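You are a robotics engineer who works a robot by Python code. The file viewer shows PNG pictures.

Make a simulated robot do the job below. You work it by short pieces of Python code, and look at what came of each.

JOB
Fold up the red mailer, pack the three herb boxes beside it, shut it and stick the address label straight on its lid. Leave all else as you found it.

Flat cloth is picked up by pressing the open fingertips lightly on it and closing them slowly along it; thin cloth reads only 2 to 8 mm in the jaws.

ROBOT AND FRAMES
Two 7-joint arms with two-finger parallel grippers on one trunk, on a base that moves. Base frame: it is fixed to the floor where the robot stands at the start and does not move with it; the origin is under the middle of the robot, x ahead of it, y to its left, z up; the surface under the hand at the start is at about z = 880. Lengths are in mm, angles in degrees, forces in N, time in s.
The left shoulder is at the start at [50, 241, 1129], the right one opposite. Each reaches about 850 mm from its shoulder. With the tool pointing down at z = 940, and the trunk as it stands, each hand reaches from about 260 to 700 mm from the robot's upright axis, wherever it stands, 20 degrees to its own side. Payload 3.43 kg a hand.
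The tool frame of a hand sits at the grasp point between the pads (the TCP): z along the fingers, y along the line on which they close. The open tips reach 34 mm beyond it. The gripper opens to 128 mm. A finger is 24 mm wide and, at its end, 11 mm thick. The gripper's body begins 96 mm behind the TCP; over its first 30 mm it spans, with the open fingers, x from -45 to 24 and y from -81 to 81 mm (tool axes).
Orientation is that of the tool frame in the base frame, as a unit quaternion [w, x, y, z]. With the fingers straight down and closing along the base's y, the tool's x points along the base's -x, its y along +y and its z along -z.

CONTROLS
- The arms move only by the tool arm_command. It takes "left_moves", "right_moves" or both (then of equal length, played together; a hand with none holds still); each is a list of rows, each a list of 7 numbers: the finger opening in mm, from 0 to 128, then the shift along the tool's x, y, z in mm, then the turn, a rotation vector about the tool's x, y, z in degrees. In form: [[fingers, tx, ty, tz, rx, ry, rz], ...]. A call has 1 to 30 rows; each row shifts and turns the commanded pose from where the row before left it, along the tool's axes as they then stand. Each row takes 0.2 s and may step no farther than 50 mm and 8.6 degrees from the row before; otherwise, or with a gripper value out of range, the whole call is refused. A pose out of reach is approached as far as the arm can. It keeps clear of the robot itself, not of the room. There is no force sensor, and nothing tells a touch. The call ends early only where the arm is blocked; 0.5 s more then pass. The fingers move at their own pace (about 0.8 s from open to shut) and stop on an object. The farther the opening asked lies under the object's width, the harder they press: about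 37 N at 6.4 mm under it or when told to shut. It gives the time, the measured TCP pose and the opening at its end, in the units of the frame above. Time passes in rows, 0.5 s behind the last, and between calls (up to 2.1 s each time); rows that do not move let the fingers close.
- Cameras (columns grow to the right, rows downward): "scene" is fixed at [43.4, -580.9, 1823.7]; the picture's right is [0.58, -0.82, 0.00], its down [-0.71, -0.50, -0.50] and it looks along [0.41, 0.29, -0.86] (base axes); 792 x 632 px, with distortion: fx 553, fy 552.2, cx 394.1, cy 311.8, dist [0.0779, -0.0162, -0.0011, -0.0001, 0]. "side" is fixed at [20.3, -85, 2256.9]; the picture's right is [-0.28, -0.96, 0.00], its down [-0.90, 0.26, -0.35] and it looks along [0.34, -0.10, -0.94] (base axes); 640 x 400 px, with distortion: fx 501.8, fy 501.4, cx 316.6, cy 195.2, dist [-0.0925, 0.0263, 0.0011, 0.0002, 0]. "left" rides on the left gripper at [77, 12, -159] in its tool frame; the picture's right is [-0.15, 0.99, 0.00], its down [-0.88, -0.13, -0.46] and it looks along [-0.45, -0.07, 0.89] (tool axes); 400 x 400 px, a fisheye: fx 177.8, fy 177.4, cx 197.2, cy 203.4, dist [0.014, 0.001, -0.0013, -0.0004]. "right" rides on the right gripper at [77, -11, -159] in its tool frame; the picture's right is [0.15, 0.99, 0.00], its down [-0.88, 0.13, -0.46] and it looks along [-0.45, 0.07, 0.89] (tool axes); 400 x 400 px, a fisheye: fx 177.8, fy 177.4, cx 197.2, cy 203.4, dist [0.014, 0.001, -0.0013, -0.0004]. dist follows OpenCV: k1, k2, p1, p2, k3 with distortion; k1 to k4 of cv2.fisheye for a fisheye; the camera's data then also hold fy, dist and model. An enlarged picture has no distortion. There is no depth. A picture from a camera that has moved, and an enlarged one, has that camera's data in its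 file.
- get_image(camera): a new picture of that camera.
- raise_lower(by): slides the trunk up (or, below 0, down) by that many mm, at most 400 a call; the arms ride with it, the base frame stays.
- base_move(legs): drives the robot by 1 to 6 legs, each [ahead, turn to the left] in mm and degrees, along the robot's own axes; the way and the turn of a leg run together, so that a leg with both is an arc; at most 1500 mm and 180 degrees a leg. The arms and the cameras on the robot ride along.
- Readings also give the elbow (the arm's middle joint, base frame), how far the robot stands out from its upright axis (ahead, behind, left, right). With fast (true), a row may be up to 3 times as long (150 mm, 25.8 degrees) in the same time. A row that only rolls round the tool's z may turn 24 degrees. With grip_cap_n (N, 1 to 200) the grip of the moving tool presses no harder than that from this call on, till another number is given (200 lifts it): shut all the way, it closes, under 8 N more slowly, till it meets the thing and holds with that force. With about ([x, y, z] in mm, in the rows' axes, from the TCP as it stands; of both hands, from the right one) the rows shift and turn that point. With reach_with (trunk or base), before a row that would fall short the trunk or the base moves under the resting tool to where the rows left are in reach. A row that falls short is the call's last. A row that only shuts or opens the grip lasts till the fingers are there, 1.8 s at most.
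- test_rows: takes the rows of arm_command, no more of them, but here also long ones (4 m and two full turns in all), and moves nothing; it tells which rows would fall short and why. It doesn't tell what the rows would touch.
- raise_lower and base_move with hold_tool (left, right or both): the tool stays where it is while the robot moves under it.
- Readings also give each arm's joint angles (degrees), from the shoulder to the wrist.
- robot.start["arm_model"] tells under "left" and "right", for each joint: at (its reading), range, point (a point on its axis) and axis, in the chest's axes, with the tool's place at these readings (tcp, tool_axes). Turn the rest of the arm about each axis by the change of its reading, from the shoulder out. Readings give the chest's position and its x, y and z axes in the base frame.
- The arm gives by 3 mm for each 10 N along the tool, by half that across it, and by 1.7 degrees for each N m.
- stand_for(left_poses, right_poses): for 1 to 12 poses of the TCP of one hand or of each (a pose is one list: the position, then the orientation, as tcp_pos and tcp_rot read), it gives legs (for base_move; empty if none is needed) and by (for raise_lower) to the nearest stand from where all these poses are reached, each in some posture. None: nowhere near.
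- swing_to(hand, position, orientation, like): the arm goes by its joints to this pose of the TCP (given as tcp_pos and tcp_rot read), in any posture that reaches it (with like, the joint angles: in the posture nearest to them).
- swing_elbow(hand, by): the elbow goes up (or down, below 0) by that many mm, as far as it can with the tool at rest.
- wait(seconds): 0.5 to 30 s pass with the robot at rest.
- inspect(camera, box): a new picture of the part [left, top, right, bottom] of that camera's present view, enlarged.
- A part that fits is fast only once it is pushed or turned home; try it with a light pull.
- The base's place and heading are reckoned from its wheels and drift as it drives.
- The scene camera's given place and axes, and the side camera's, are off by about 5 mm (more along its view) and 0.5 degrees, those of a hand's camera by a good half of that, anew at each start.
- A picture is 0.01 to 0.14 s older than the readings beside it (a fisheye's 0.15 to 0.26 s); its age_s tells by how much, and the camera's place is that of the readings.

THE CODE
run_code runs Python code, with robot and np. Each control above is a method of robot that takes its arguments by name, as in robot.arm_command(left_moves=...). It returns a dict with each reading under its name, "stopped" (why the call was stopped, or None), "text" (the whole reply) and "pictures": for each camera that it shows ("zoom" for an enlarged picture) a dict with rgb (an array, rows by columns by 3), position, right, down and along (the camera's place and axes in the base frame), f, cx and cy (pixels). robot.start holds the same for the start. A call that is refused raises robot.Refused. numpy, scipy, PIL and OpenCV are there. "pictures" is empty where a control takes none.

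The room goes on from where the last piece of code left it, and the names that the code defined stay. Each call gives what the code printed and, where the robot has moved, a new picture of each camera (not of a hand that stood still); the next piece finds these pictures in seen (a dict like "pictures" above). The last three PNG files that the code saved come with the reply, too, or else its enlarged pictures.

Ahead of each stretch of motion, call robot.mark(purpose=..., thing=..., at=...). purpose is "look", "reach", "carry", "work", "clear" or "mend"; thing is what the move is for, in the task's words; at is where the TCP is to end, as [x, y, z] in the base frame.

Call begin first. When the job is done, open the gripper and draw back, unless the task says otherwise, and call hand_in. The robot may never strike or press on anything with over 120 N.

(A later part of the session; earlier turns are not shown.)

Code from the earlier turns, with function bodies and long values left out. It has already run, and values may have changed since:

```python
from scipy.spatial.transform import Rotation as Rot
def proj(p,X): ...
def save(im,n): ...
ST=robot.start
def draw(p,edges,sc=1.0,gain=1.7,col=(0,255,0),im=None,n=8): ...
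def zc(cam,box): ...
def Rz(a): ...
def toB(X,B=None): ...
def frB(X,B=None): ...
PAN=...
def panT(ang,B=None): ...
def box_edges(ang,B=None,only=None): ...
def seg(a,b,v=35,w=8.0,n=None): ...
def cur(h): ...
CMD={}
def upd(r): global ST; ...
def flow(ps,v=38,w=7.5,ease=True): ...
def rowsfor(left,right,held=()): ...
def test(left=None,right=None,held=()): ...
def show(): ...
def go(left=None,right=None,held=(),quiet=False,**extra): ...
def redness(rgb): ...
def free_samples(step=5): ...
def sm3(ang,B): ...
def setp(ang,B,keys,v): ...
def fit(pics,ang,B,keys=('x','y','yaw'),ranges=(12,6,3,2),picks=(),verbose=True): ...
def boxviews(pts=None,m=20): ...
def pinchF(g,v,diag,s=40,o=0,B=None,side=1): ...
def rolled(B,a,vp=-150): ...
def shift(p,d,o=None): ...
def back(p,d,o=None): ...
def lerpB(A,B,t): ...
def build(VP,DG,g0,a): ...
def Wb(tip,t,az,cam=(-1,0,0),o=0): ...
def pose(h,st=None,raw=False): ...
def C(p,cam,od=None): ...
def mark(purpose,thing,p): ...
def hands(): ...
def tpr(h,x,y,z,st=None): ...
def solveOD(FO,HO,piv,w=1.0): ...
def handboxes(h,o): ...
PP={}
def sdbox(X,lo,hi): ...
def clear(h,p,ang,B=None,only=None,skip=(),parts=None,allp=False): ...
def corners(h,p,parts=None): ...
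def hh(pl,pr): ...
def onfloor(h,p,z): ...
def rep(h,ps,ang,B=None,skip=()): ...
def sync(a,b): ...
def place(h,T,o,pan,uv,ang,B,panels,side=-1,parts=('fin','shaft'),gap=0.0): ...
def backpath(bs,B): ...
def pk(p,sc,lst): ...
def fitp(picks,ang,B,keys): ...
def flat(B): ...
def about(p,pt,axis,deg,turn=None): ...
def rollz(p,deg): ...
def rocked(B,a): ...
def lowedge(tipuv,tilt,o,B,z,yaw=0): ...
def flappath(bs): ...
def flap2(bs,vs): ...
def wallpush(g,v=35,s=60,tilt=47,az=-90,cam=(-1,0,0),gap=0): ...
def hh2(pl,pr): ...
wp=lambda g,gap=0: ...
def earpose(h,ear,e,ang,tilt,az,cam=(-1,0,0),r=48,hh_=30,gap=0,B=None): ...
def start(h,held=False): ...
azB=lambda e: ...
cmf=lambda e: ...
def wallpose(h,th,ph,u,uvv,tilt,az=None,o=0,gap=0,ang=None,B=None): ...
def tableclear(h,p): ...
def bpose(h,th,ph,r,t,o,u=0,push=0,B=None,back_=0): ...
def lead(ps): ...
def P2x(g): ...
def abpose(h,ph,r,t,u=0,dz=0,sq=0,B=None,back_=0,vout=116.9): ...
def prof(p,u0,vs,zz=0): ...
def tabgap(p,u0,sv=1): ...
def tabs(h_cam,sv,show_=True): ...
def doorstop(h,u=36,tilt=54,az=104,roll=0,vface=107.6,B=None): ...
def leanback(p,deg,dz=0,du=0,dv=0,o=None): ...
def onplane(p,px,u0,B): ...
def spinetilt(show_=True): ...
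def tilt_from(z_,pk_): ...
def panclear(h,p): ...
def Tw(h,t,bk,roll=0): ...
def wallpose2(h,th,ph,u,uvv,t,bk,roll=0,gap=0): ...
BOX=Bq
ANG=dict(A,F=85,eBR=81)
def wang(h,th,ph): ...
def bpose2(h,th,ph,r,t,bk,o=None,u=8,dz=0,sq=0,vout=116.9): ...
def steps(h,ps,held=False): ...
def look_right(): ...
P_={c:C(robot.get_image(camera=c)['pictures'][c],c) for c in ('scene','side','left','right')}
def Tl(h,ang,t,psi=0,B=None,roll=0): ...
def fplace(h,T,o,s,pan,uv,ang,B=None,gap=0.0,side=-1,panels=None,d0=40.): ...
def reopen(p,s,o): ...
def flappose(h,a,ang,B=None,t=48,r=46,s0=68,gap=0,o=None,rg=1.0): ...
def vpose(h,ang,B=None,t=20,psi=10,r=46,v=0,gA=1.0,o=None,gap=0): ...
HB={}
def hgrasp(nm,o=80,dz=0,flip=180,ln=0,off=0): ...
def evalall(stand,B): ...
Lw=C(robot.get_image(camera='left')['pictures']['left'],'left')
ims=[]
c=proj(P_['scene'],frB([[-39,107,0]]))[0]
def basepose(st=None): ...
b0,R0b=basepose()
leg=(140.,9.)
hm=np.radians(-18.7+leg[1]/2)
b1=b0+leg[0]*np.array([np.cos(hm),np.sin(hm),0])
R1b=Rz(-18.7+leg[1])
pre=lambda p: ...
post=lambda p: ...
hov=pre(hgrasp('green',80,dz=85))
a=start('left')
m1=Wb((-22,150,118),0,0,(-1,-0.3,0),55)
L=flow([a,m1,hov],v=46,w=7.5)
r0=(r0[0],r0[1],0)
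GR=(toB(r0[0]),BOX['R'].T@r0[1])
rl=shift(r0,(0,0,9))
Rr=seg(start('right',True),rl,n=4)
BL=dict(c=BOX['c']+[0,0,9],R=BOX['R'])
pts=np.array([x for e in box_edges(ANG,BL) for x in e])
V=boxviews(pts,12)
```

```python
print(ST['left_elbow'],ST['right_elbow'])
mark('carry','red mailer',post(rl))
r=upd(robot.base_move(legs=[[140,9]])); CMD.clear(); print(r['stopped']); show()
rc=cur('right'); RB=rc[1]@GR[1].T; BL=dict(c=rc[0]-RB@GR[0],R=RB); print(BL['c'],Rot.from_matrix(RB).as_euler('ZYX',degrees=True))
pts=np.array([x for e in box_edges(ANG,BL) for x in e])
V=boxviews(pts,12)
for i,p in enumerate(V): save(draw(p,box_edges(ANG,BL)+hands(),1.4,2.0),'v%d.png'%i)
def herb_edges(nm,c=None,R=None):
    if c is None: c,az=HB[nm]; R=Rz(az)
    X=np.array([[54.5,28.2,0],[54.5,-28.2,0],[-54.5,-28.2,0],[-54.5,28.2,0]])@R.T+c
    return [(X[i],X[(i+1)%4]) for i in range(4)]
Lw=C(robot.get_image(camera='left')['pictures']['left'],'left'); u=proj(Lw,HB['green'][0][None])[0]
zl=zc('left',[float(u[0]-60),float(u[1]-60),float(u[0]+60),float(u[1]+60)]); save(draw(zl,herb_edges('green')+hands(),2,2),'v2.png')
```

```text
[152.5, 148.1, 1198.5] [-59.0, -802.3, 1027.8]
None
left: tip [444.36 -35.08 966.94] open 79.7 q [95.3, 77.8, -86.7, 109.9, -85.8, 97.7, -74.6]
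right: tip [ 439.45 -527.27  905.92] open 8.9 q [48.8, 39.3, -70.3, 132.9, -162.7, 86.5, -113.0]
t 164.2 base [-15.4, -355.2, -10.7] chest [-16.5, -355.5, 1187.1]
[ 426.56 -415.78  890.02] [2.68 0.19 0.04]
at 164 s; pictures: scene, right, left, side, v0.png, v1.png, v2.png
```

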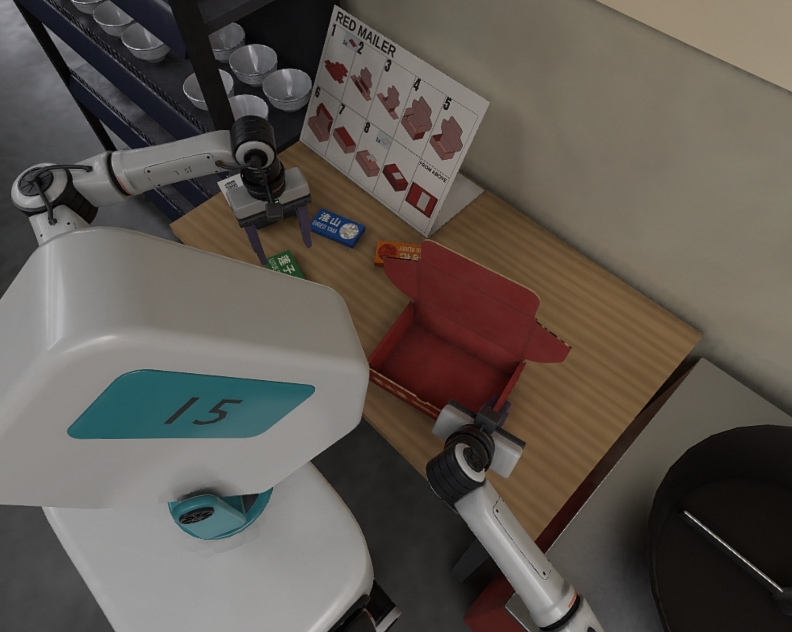

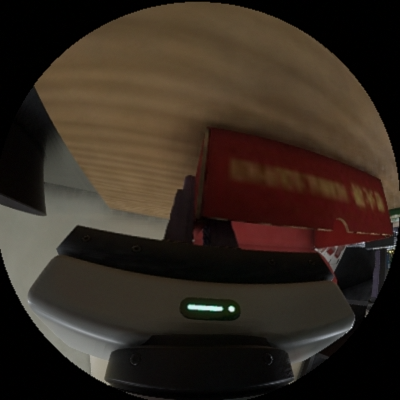

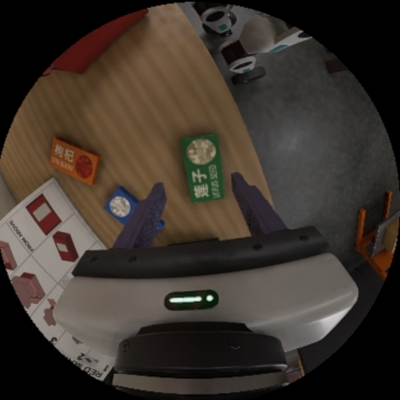

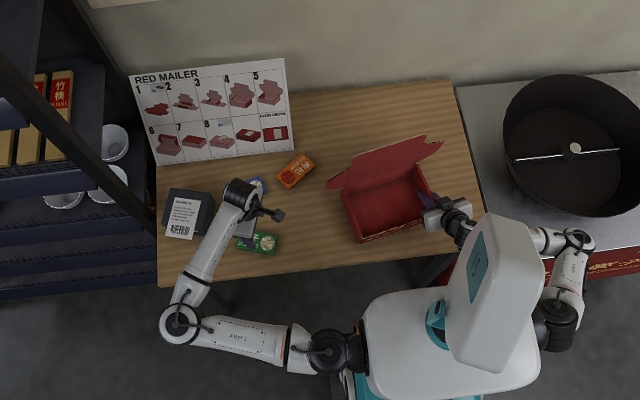

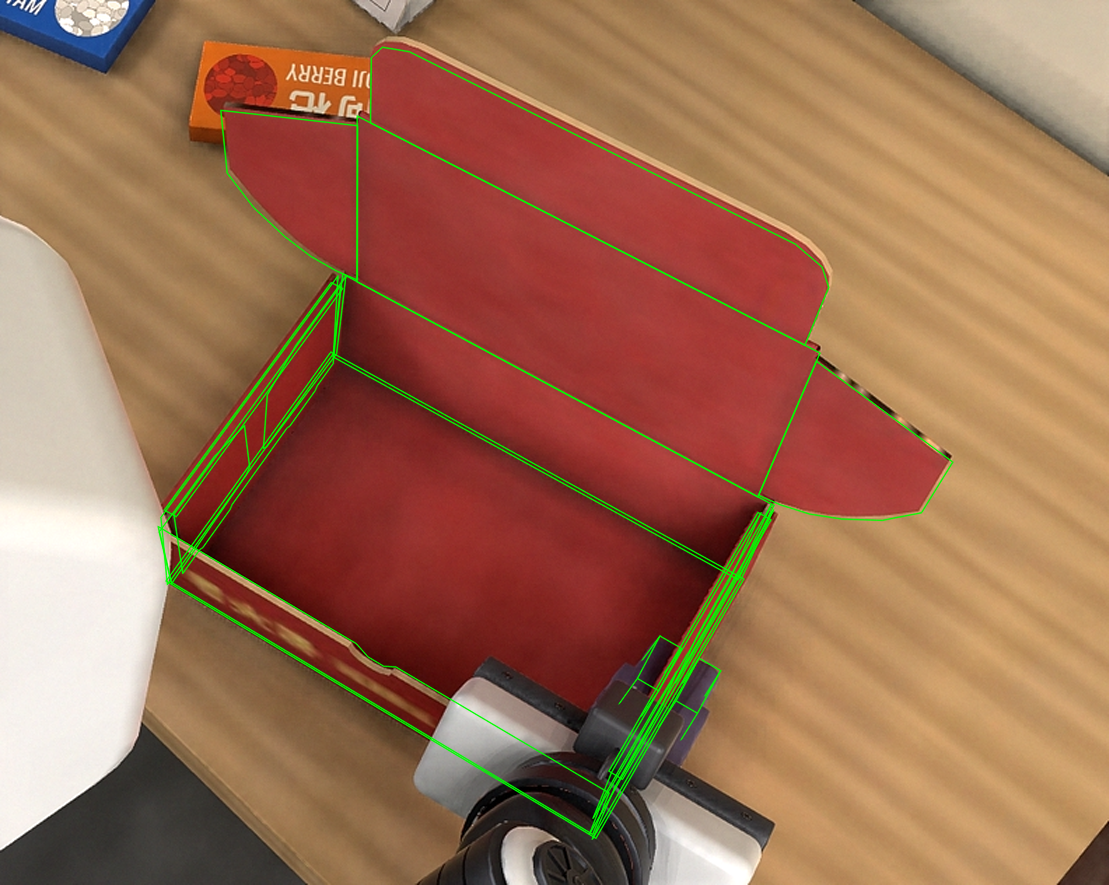

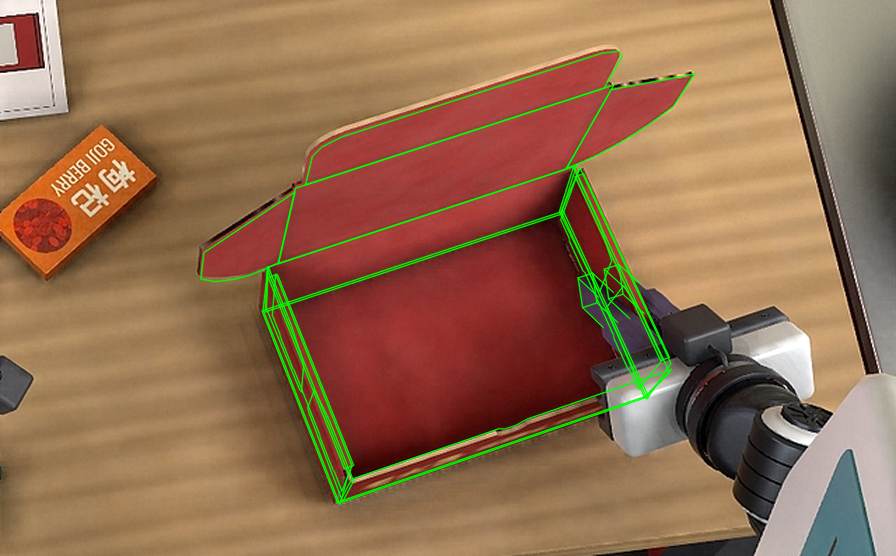

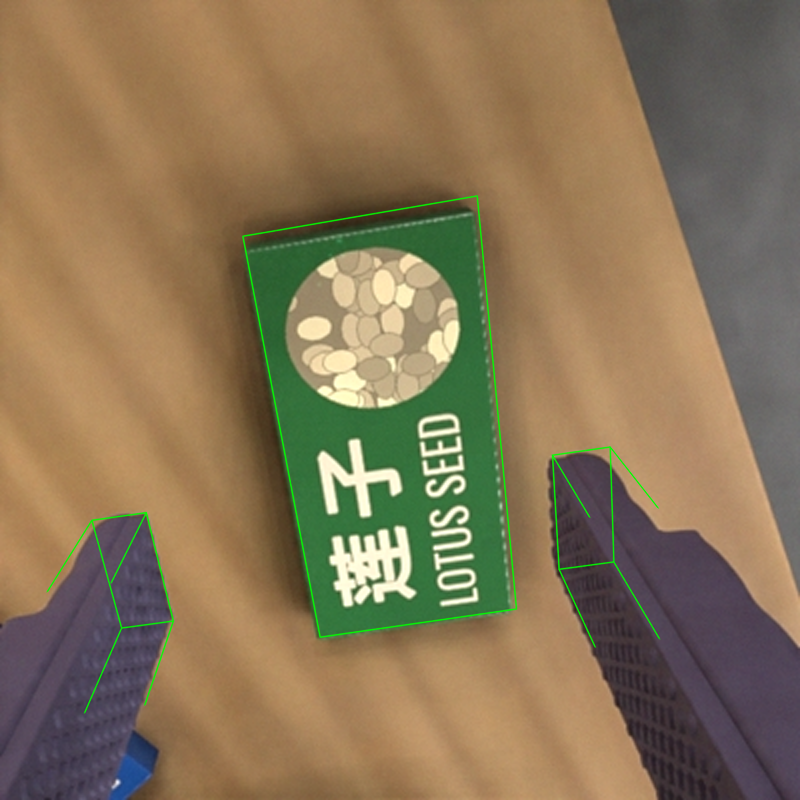

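```python
for yaw in (2.7,-4):
    evalall((-15.4,-355.2,-10.7,1187),dict(c=np.r_[426,-415,883.],R=Rz(yaw)))
u=proj(P_['scene'],cur('left')[0][None])[0]; z1=zc('scene',[float(u[0]-45),float(u[1]-36),float(u[0]+45),float(u[1]+36)]); save(draw(z1,hands()+herb_edges('green'),1.3,2.2),'v0.png')
u=proj(P_['side'],cur('right')[0][None])[0]; z2=zc('side',[float(u[0]-24),float(u[1]-15),float(u[0]+24),float(u[1]+15)]); save(draw(z2,hands(),1.6,2.2),'v1.png')
u=proj(Lw,HB['orange'][0][None])[0]; z3=zc('left',[float(u[0]-40),float(u[1]-20),float(u[0]+80),float(u[1]+100)]); save(draw(z3,herb_edges('orange')+herb_edges('blue'),2.2,2),'v2.png')
```

```text
stand (-15.4, -355.2, -10.7, 1187)
   left now:22 green:24 up:19 p1u:21 p1:32 p1u:31 blue:33 p2u:32 p2:37 p2u:36 or:34 p3u:34 p3:37 p3u:36 f0:36 f90:34 f178:35 fo:35 t0:37 t60:39 t100:42 c35:39 c68:27 cl:29
   right now:6 wall:8 wo:20 f0:26 f90:36 f178:42 fo:39 ds:-50
stand (-15.4, -355.2, -10.7, 1187)
   left now:22 green:24 up:19 p1u:21 p1:32 p1u:31 blue:33 p2u:33 p2:37 p2u:36 or:34 p3u:34 p3:37 p3u:36 f0:36 f90:43 f178:44 fo:44 t0:35 t60:37 t100:40 c35:40 c68:24 cl:26
   right now:6 wall:8 wo:20 f0:26 f90:44 f178:50 fo:46 ds:30
at 164 s; pictures: v0.png, v1.png, v2.png
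```

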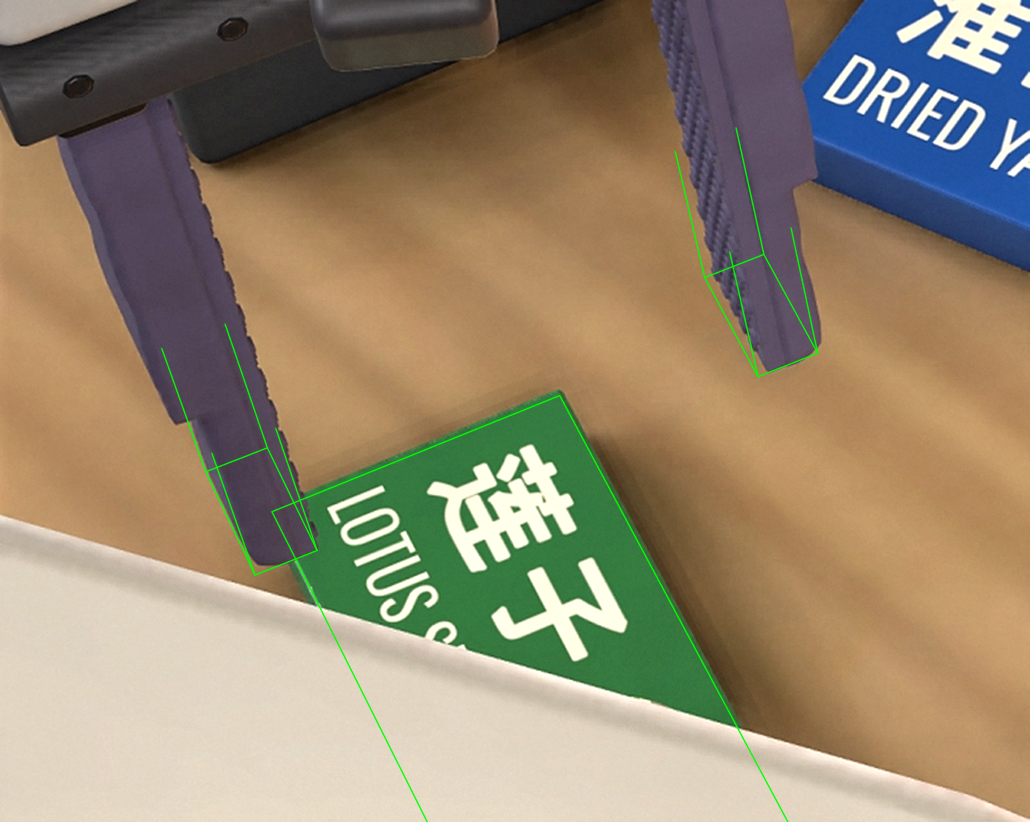

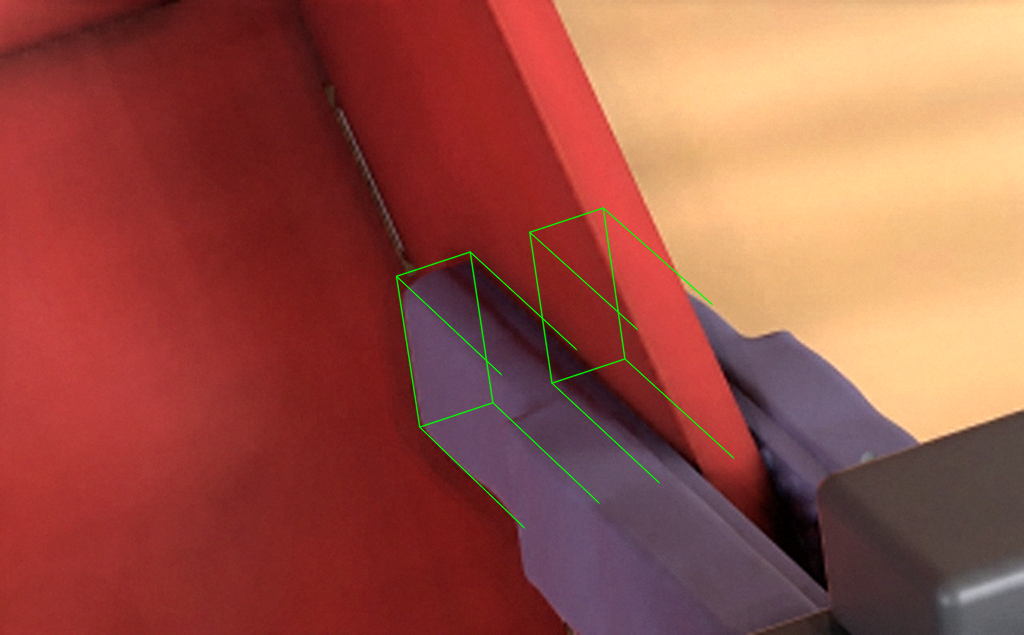

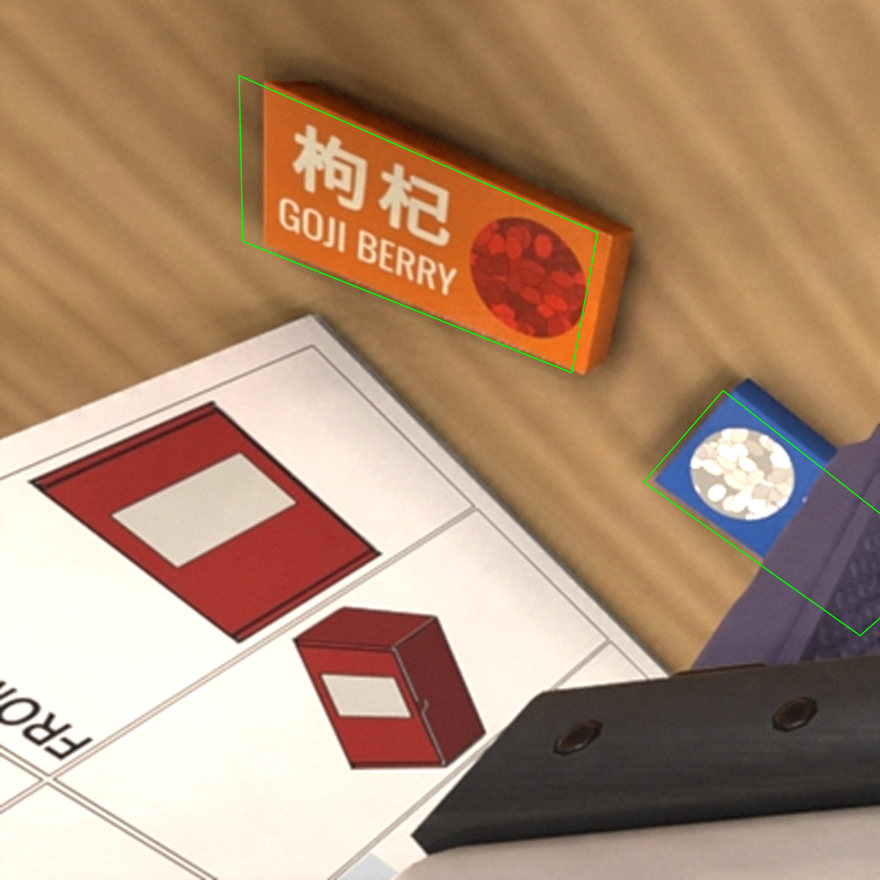

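```python
B2=dict(c=np.array([423.,-415.,883.5]),R=Rz(-4))
rs=(frB(GR[0],B2),B2['R']@GR[1],0)
Rr=flow([start('right'),shift(rs,(0,0,3)),rs],v=6,w=2.5)
g=hgrasp('green',78,dz=1.0,off=15)
L=flow([start('left'),shift(g,(0,0,35)),g],v=25)
L,Rr=sync(L,Rr); print(len(L))
if test(L,Rr):
    mark('carry','red mailer',rs); go(L,Rr)
    mark('clear','red mailer',rs); go(None,[(rs[0],rs[1],26)]*1,held=['right'])
    BOX=dict(c=np.array([423.,-415.,883.]),R=Rz(-4))
    pts=np.array([x for e in box_edges(ANG) for x in e])
    V=boxviews(pts,12)
    save(draw(V[0],box_edges(ANG)+hands(),1.4,2.0),'v0.png')
    u=proj(P_['side'],frB([[0,-105,30]]))[0]; z2=zc('side',[float(u[0]-40),float(u[1]-28),float(u[0]+40),float(u[1]+22)]); save(draw(z2,[],2,2.4),'v1.png')
    Lw=C(robot.get_image(camera='left')['pictures']['left'],'left'); zl=zc('left',[120,100,280,260]); save(draw(zl,herb_edges('green')+hands(),2,2),'v2.png')
```

```text
4
test 4 rows: every row is in reach
left: tip [427.67 -42.93 885.34] open 78.1 q [86.8, 79.6, -92.6, 114.7, -92.7, 85.1, -71.0] err [-1.58  0.26  0.84] rot [-0.22  0.14 -0.05]
right: tip [ 424.42 -526.14  899.52] open 8.9 q [59.7, 37.0, -84.9, 134.2, -163.8, 93.3, -96.4] err [1.63 1.08 0.02] rot [ 0.14  0.19 -0.1 ]
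t 166.1 base [-19.4, -356.7, -10.7] chest [-16.4, -355.8, 1187.6]
left: tip [427.67 -42.93 885.34] open 78.1 q [86.8, 79.6, -92.6, 114.7, -92.7, 85.1, -71.0] err [-1.58  0.26  0.84] rot [-0.22  0.14 -0.05]
right: tip [ 421.72 -526.13  900.22] open 25.9 q [59.6, 37.0, -85.0, 134.3, -164.0, 93.4, -96.3] err [-1.07  1.08  0.72] rot [ 0.14  0.19 -0.1 ]
t 167.7 base [-19.4, -356.7, -10.7] chest [-16.2, -355.7, 1188.1]
at 168 s; pictures: scene, right, left, side, v0.png, v1.png, v2.png
```

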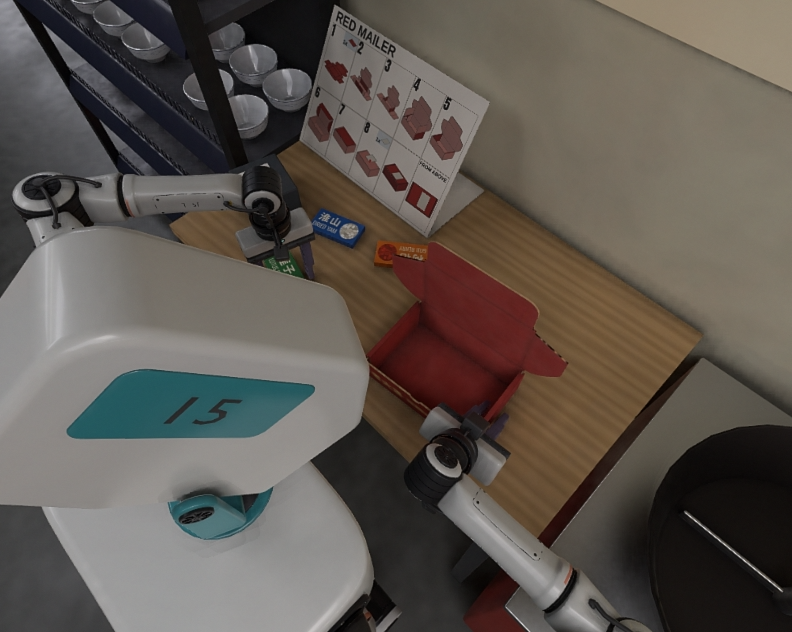

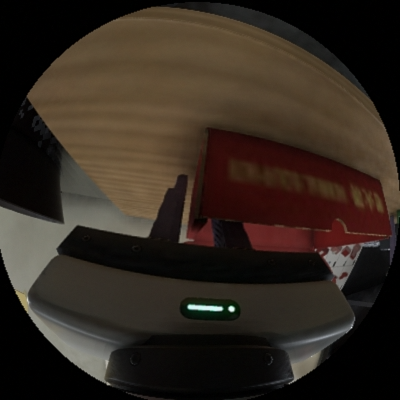

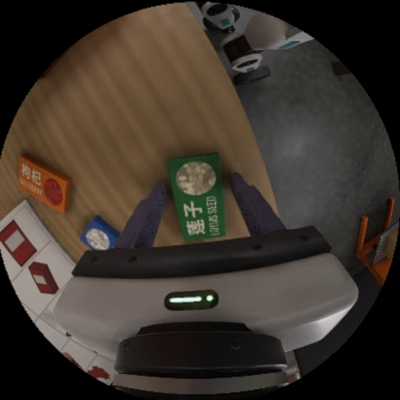

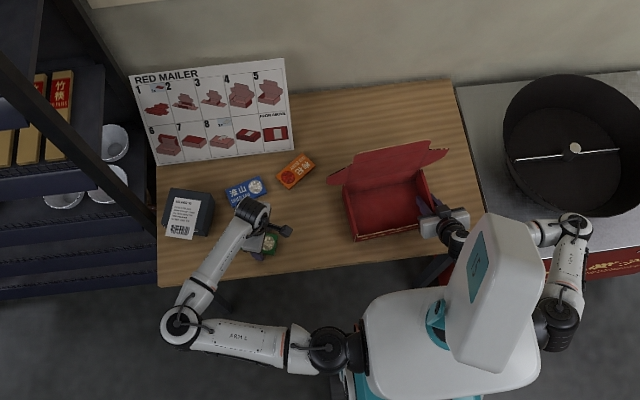

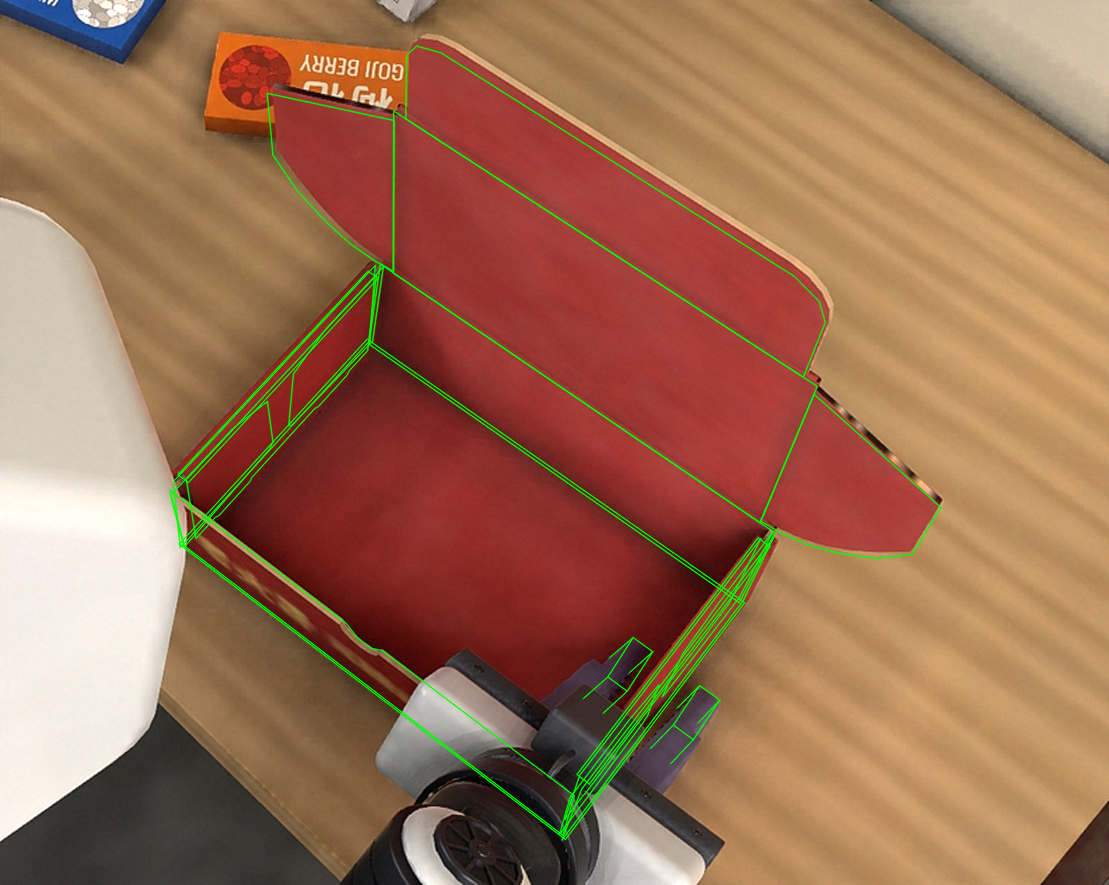

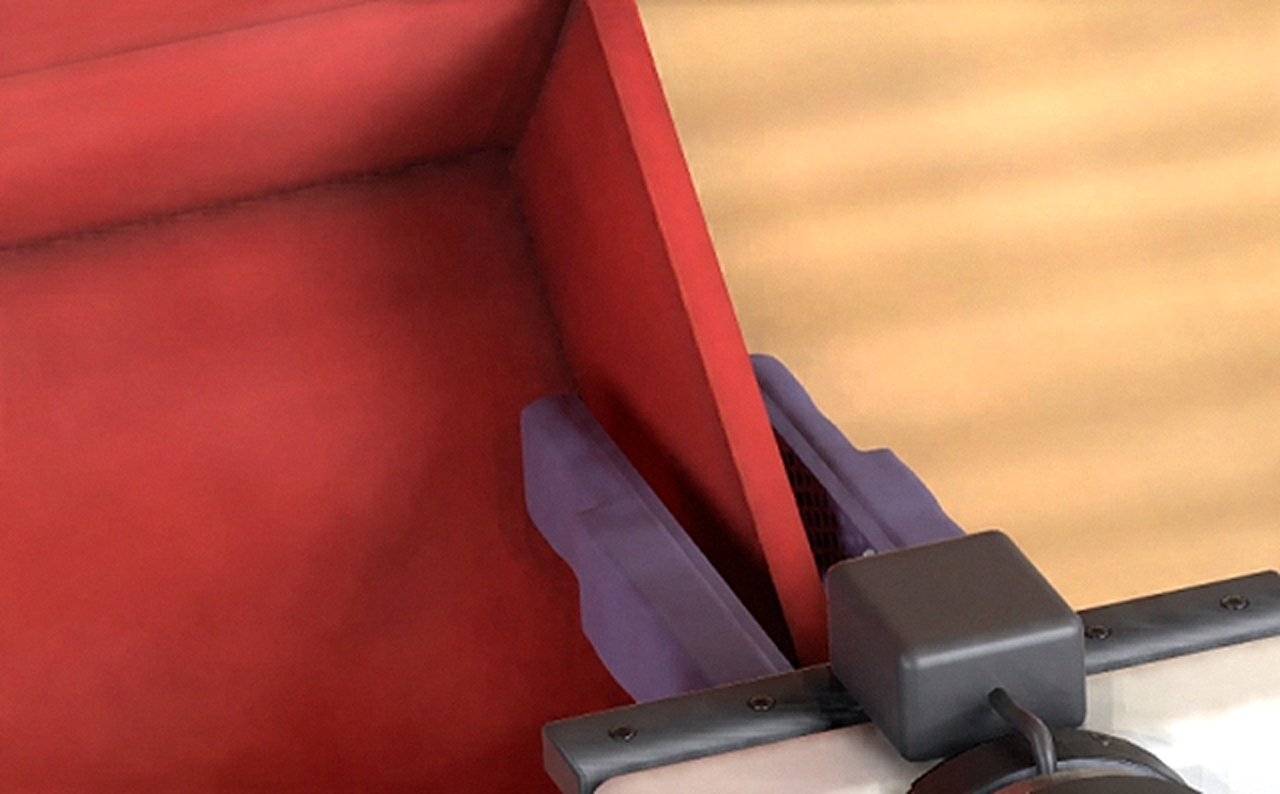

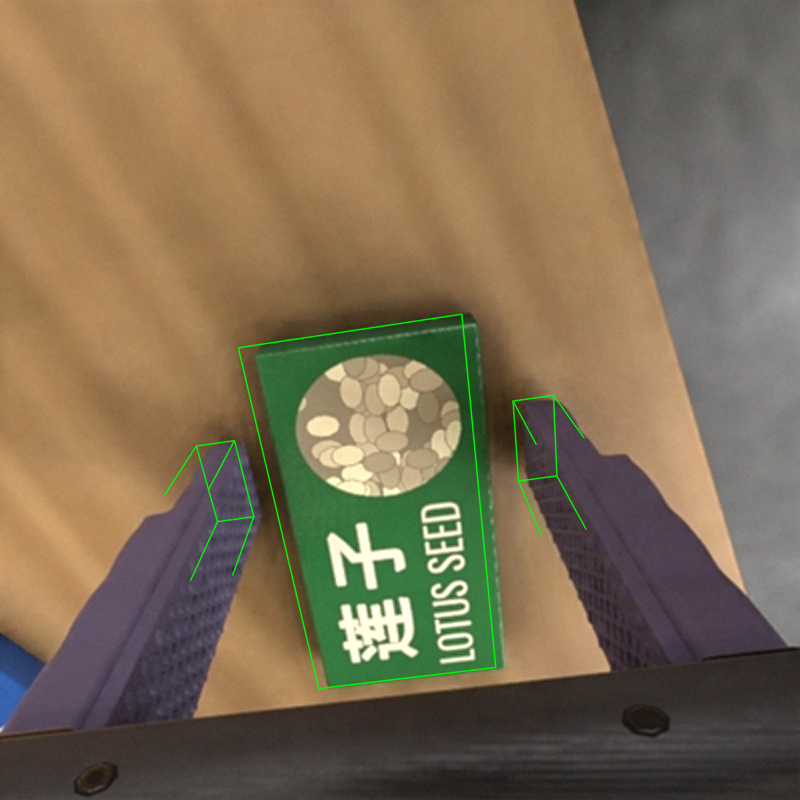

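```python
ANG['lid']=7
def herbpts(p,off=15):
    X=np.array([[x,y,z] for x in np.linspace(-54.5,54.5,8) for y in np.linspace(-28.3,28.3,5) for z in (4.5,-10)])-[off,0,0]
    return p[0]+X@p[1].T
def herbclear(p,ang=None):
    T=panT(ang or ANG); X=herbpts(p); out=[]
    for n in PAN:
        if n=='base': continue
        Y=PP[n]@T[n][0].T+T[n][1]; Yl=(Y-p[0])@p[1]
        out.append((round(float(sdbox(Yl,(-69.5,-28.3,-10),(39.5,28.3,4.5)).min())),n))
    return min(out)
def packpath(g,v,z,o=0,via=None):
    g=(g[0],g[1],o); pl=Wb((-12,v,z),0,0,o=o); hi=Wb((-17,v+4,100),0,0,o=o)
    via=via or Wb((-36,175,108),0,0,(-1,-0.12,0),o)
    return flow([g,shift(g,(0,0,30)),via,hi,Wb((-13,v,z+38),0,0,o=o),pl],v=42,w=7.5),pl
g=start('left'); L,pl=packpath(g,50,5.4)
print([herbclear(p) for p in L]); rep('left',[(p[0],p[1],57) for p in L],ANG); print([hh2((p[0],p[1],57),cur('right'))[0] for p in L])
if test([(g[0],g[1],0)]+L):
    mark('reach','green herb box',g); go([(g[0],g[1],0)],grip_cap_n=15)
```

```text
[(199, 'dL'), (193, 'dL'), (186, 'dL'), (177, 'dL'), (165, 'dL'), (153, 'dL'), (134, 'dL'), (107, 'dL'), (71, 'dL'), (39, 'dL'), (31, 'dL'), (29, 'iL'), (27, 'iL'), (26, 'lid'), (24, 'lid'), (22, 'B'), (19, 'B'), (17, 'B')]
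left 155:dL/body 153:dL/body 145:dL/body 134:dL/body 121:dL/body 108:dL/body 95:dL/body 77:dL/body 72:dL/body 56:sL/fin-1 37:sL/fin-1 33:sL/fin-1 31:sL/fin+1 30:iL/fin+1 20:iL/fin+1 18:iL/fin+1 12:iL/shaft+1 5:base/fin+1
[321, 324, 325, 322, 316, 307, 288, 258, 228, 198, 170, 130, 91, 70, 66, 66, 54, 45]
test 19 rows: every row is in reach
left: tip [427.77 -42.93 885.44] open 57.6 q [86.8, 79.6, -92.6, 114.7, -92.7, 85.1, -71.0] err [-0.85  0.15  0.6 ] rot [-0.13  0.08 -0.03]
right: tip [ 421.92 -525.97  900.32] open 25.9 q [59.6, 36.9, -85.0, 134.3, -163.9, 93.4, -96.3] err [-0.86  1.25  0.82] rot [ 0.03  0.19 -0.06]
t 169.2 base [-19.4, -356.7, -10.7] chest [-16.2, -355.7, 1188.0]
at 169 s; pictures: scene, left, side
```

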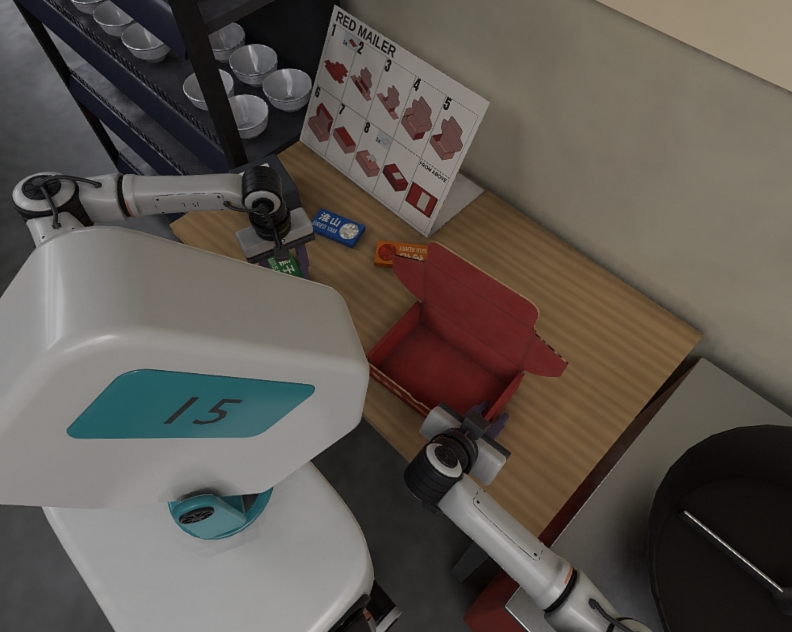

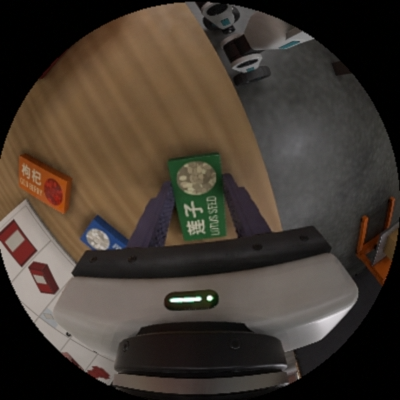

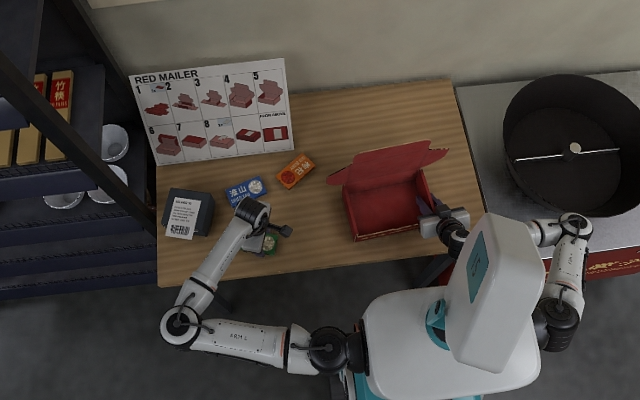

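```python
mark('carry','green herb box',pl); go(L,held=['left'])
def hview(cam='left',box=(110,90,290,270),ed=(),n='v0.png',sc=2.2):
    z=zc(cam,list(box)); save(draw(z,list(ed),sc,2.2),n); return z
z=hview(ed=box_edges(ANG,only=['base','F','sL','sR'])); print(toB(cur('left')[0]))
```

```text
left: tip [ 417.4  -364.66  891.14] open 57.6 q [87.5, 24.9, -91.6, 101.3, -92.6, 87.8, -96.5] err [ 2.89 -0.38  2.74] rot [ 0.12  0.23 -0.23]
right: tip [ 422.02 -525.93  900.32] open 25.9 q [59.7, 36.9, -84.8, 134.4, -163.6, 93.5, -96.4] err [-0.77  1.28  0.82] rot [ 0.14  0.19 -0.1 ]
t 173.2 base [-19.4, -356.7, -10.7] chest [-16.7, -355.8, 1185.7]
[-9.1  49.83  8.14]
at 173 s; pictures: scene, left, side, v0.png
```

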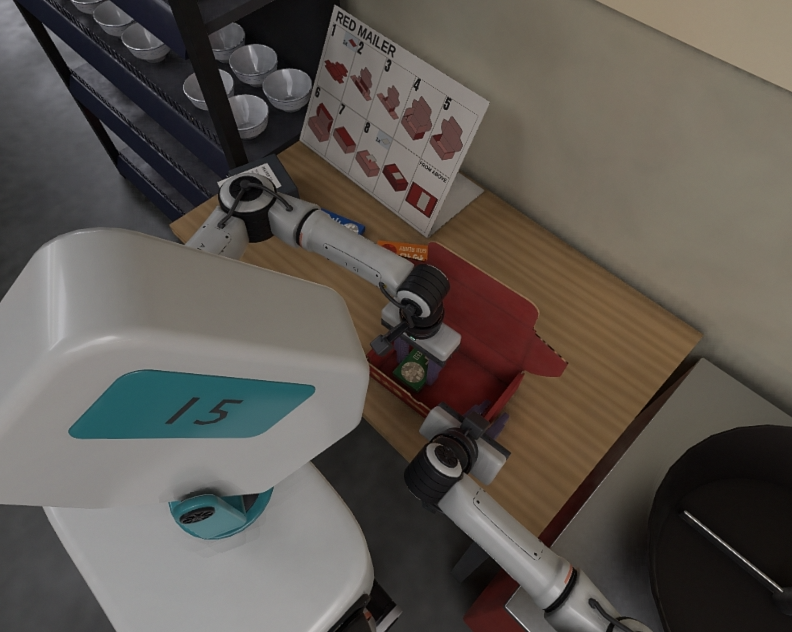

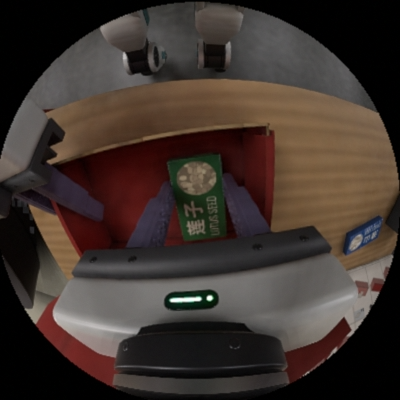

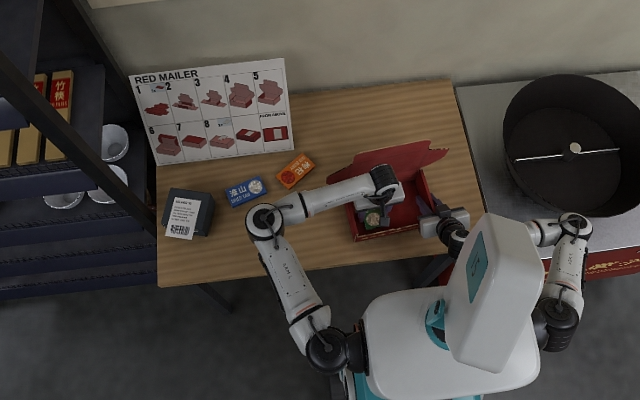

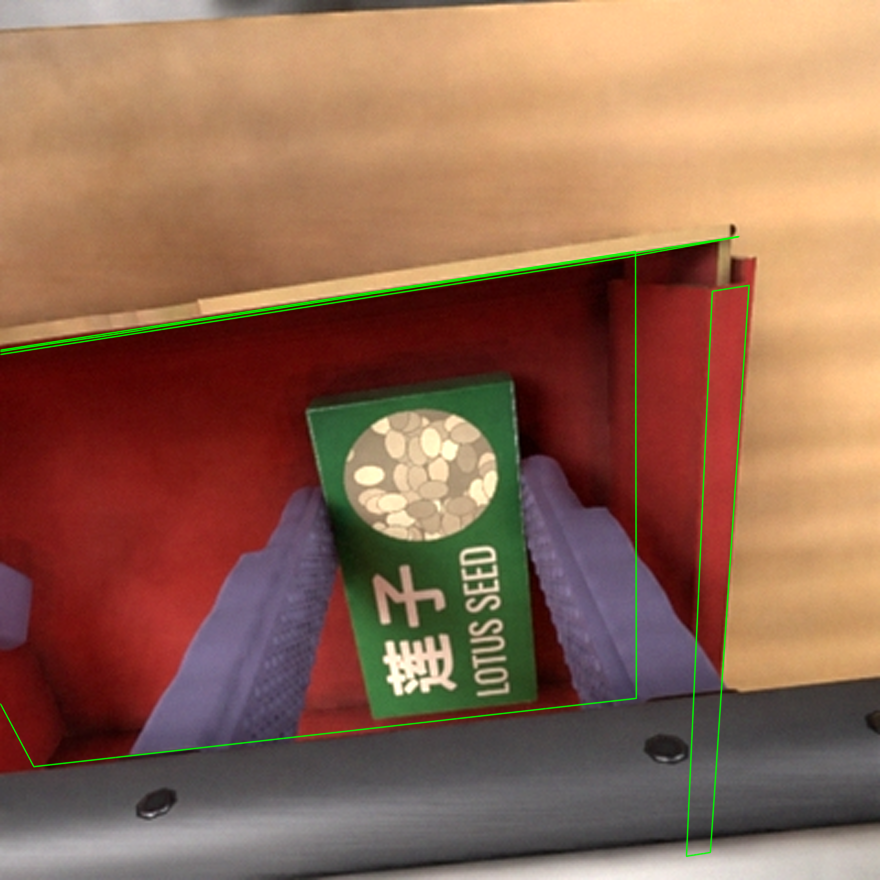

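```python
def release_path(nxt,dz):
    a=start('left',True); a=shift(a,(0,0,dz)); o=(a[0],a[1],67)
    b=toB(a[0]); hi=Wb((-18,b[1]+6,100),0,0,o=68); via=Wb((-30,175,108),0,0,(-1,-0.3,0),74)
    return [a,o],flow([o,Wb((b[0]-1,b[1],b[2]+35),0,0,o=67),hi,via,shift(nxt,(0,0,45)),nxt],v=44,w=7.6)
g=hgrasp('blue',78,dz=1.0,off=15)
L0,L=release_path(g,-3)
rep('left',L,ANG)
if test(L0+L,held=['left']):
    mark('carry','green herb box',L0[0]); go(L0,held=['left'],quiet=True); print(toB(cur('left')[0]))
    r0=start('right'); mark('reach','blue herb box',g)
    go(L,[(r0[0],r0[1],0)],held=['left'],grip_cap_n=200)
    z=hview(box=(120,100,280,260),ed=herb_edges('blue')+hands())
    V=boxviews(pts,12); save(draw(V[0],box_edges(ANG,only=['base','lid','tuck','dL','dR','F']),1.4,2.0),'v1.png')
```

```text
left 7:iL/shaft+1 13:iL/fin+1 15:iL/fin+1 27:iL/fin+1 31:oL/fin+1 34:iL/fin-1 35:sL/fin-1 46:oL/fin-1 45:dL/shaft-1 48:dL/shaft-1 56:dL/shaft-1 77:dL/body 104:dL/body 109:dL/cam 110:dL/cam 116:dL/cam 119:dL/cam 125:dL/cam 130:dL/cam 133:dL/cam 128:dL/cam 126:dL/cam
test 24 rows: every row is in reach
[-10.56  50.36   3.84]
left: tip [598.85 -50.08 886.24] open 77.6 q [86.5, 52.1, -90.6, 68.4, -91.1, 86.2, -54.8] err [2.15 0.96 1.74] rot [ 0.1  -0.24 -0.09]
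right: tip [ 421.78 -525.97  900.17] open 8.9 q [59.3, 37.1, -85.2, 134.2, -164.3, 93.0, -96.2] err [-0.66  0.81  0.42] rot [-0.02  0.22 -0.02]
t 179.2 base [-19.4, -356.7, -10.7] chest [-15.2, -357.2, 1189.3]
at 179 s; pictures: scene, right, left, side, v0.png, v1.png
```

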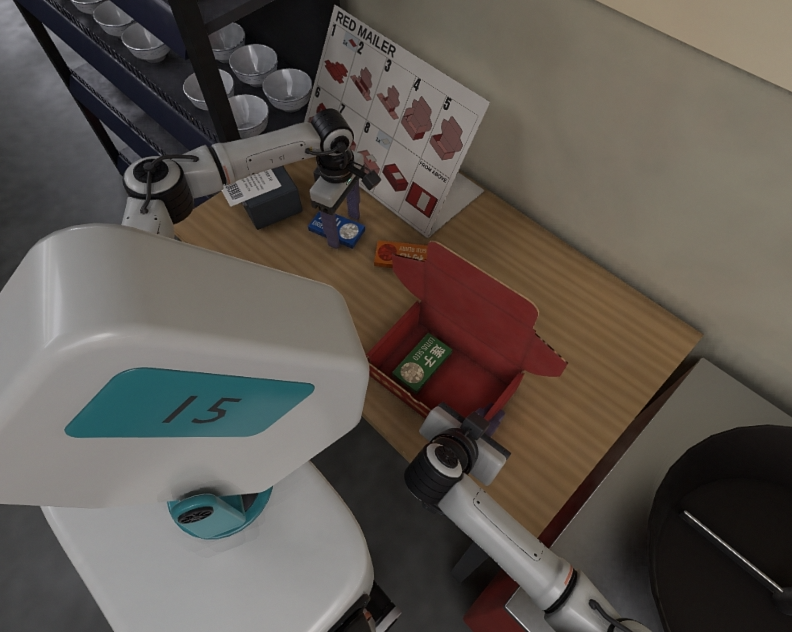

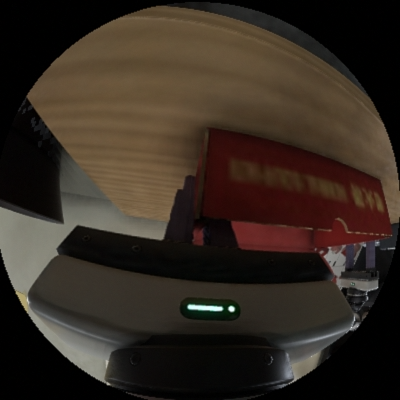

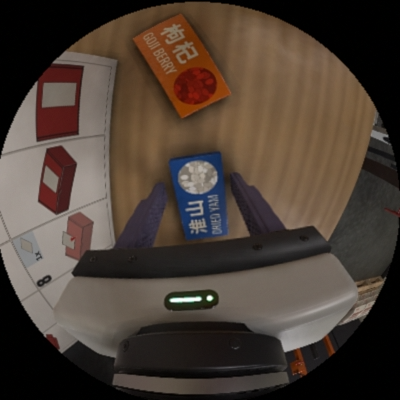

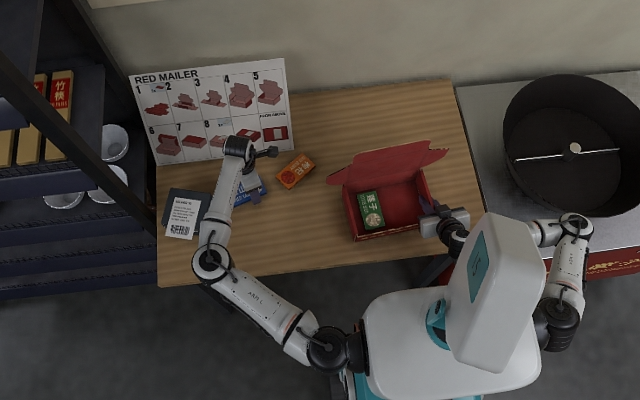

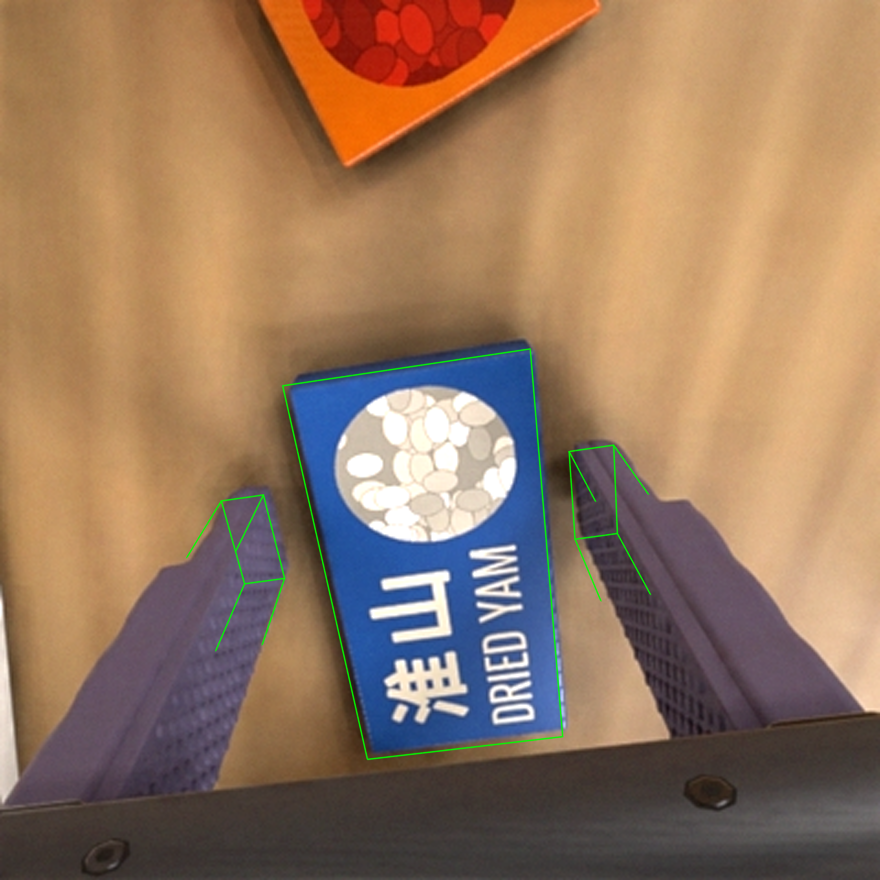

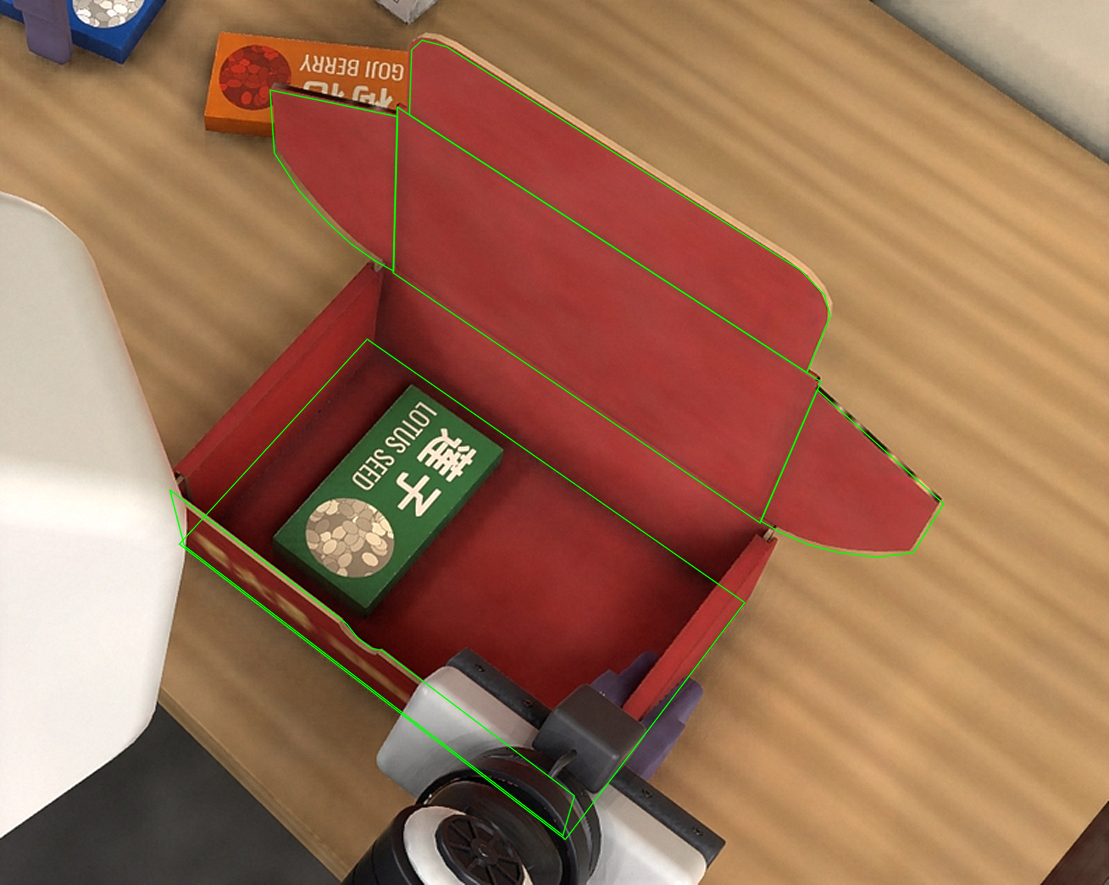

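```python
g=shift(start('left'),(0,0,-1.2)); g=(g[0],g[1],0); L,pl=packpath(g,-29,4.0,via=Wb((-30,185,108),0,0,(-1,-0.4,0),0))
print([herbclear(p)[0] for p in L]); rep('left',[(p[0],p[1],57) for p in L],ANG); hh_=[hh2((p[0],p[1],67),cur('right')) for p in L]; print(hh_[-8:])
if test([g]+L) and min(hh_)[0]>8 and min(herbclear(p)[0] for p in L)>10:
    mark('reach','blue herb box',g); go([g],grip_cap_n=15)
    if 50<ST['left_gripper_width']<62:
        mark('carry','blue herb box',pl); go(L,held=['left'])
        z=hview(ed=box_edges(ANG,only=['base','F','sL','sR'])); print(toB(cur('left')[0]))
```

```text
[201, 196, 191, 183, 173, 162, 145, 122, 100, 86, 83, 82, 69, 47, 25, 24, 28, 26, 25, 24, 25, 24, 21, 19, 17]
left 128:dL/cam 128:dL/cam 124:dL/cam 118:dL/cam 113:dL/cam 110:dL/cam 104:dL/cam 104:dL/cam 104:dL/body 78:dL/body 63:dL/body 59:dL/shaft-1 53:dL/shaft-1 57:oL/fin-1 40:sL/fin-1 33:iL/fin-1 34:sL/fin+1 34:tuck/bump 32:tuck/bump 32:tuck/bump 32:tuck/bump 31:tuck/bump 25:tuck/wrist 23:base/fin+1 4:base/fin+1
[(66, 'fin-1', 'body'), (48, 'fin-1', 'body'), (38, 'shaft-1', 'bump'), (31, 'fin-1', 'shaft+1'), (19, 'fin-1', 'shaft+1'), (16, 'fin-1', 'shaft+1'), (10, 'shaft-1', 'shaft+1'), (10, 'shaft-1', 'shaft+1')]
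test 26 rows: every row is in reach
left: tip [599.34 -49.98 887.04] open 61.7 q [86.4, 52.1, -90.6, 68.4, -91.2, 86.1, -54.8] err [1.78 0.67 3.04] rot [ 0.07 -0.3  -0.06]
right: tip [ 421.88 -525.97  900.17] open 8.9 q [59.3, 37.1, -85.2, 134.2, -164.2, 93.0, -96.2] err [-0.56  0.81  0.42] rot [-0.02  0.22 -0.02]
t 180.3 base [-19.4, -356.7, -10.7] chest [-15.2, -357.1, 1189.3]
left: tip [ 407.86 -444.02  888.74] open 57.3 q [87.2, 10.8, -92.2, 89.8, -92.8, 87.1, -94.3] err [-1.15 -0.93  1.74] rot [ 0.23 -0.12  0.  ]
right: tip [ 421.88 -526.07  900.07] open 8.9 q [59.3, 37.0, -85.2, 134.2, -164.2, 93.0, -96.2] err [-0.56  0.71  0.32] rot [-0.02  0.22 -0.02]
t 185.8 base [-19.4, -356.7, -10.7] chest [-15.2, -357.1, 1189.1]
[-13.08 -30.     5.74]
at 186 s; pictures: scene, left, side, v0.png
```

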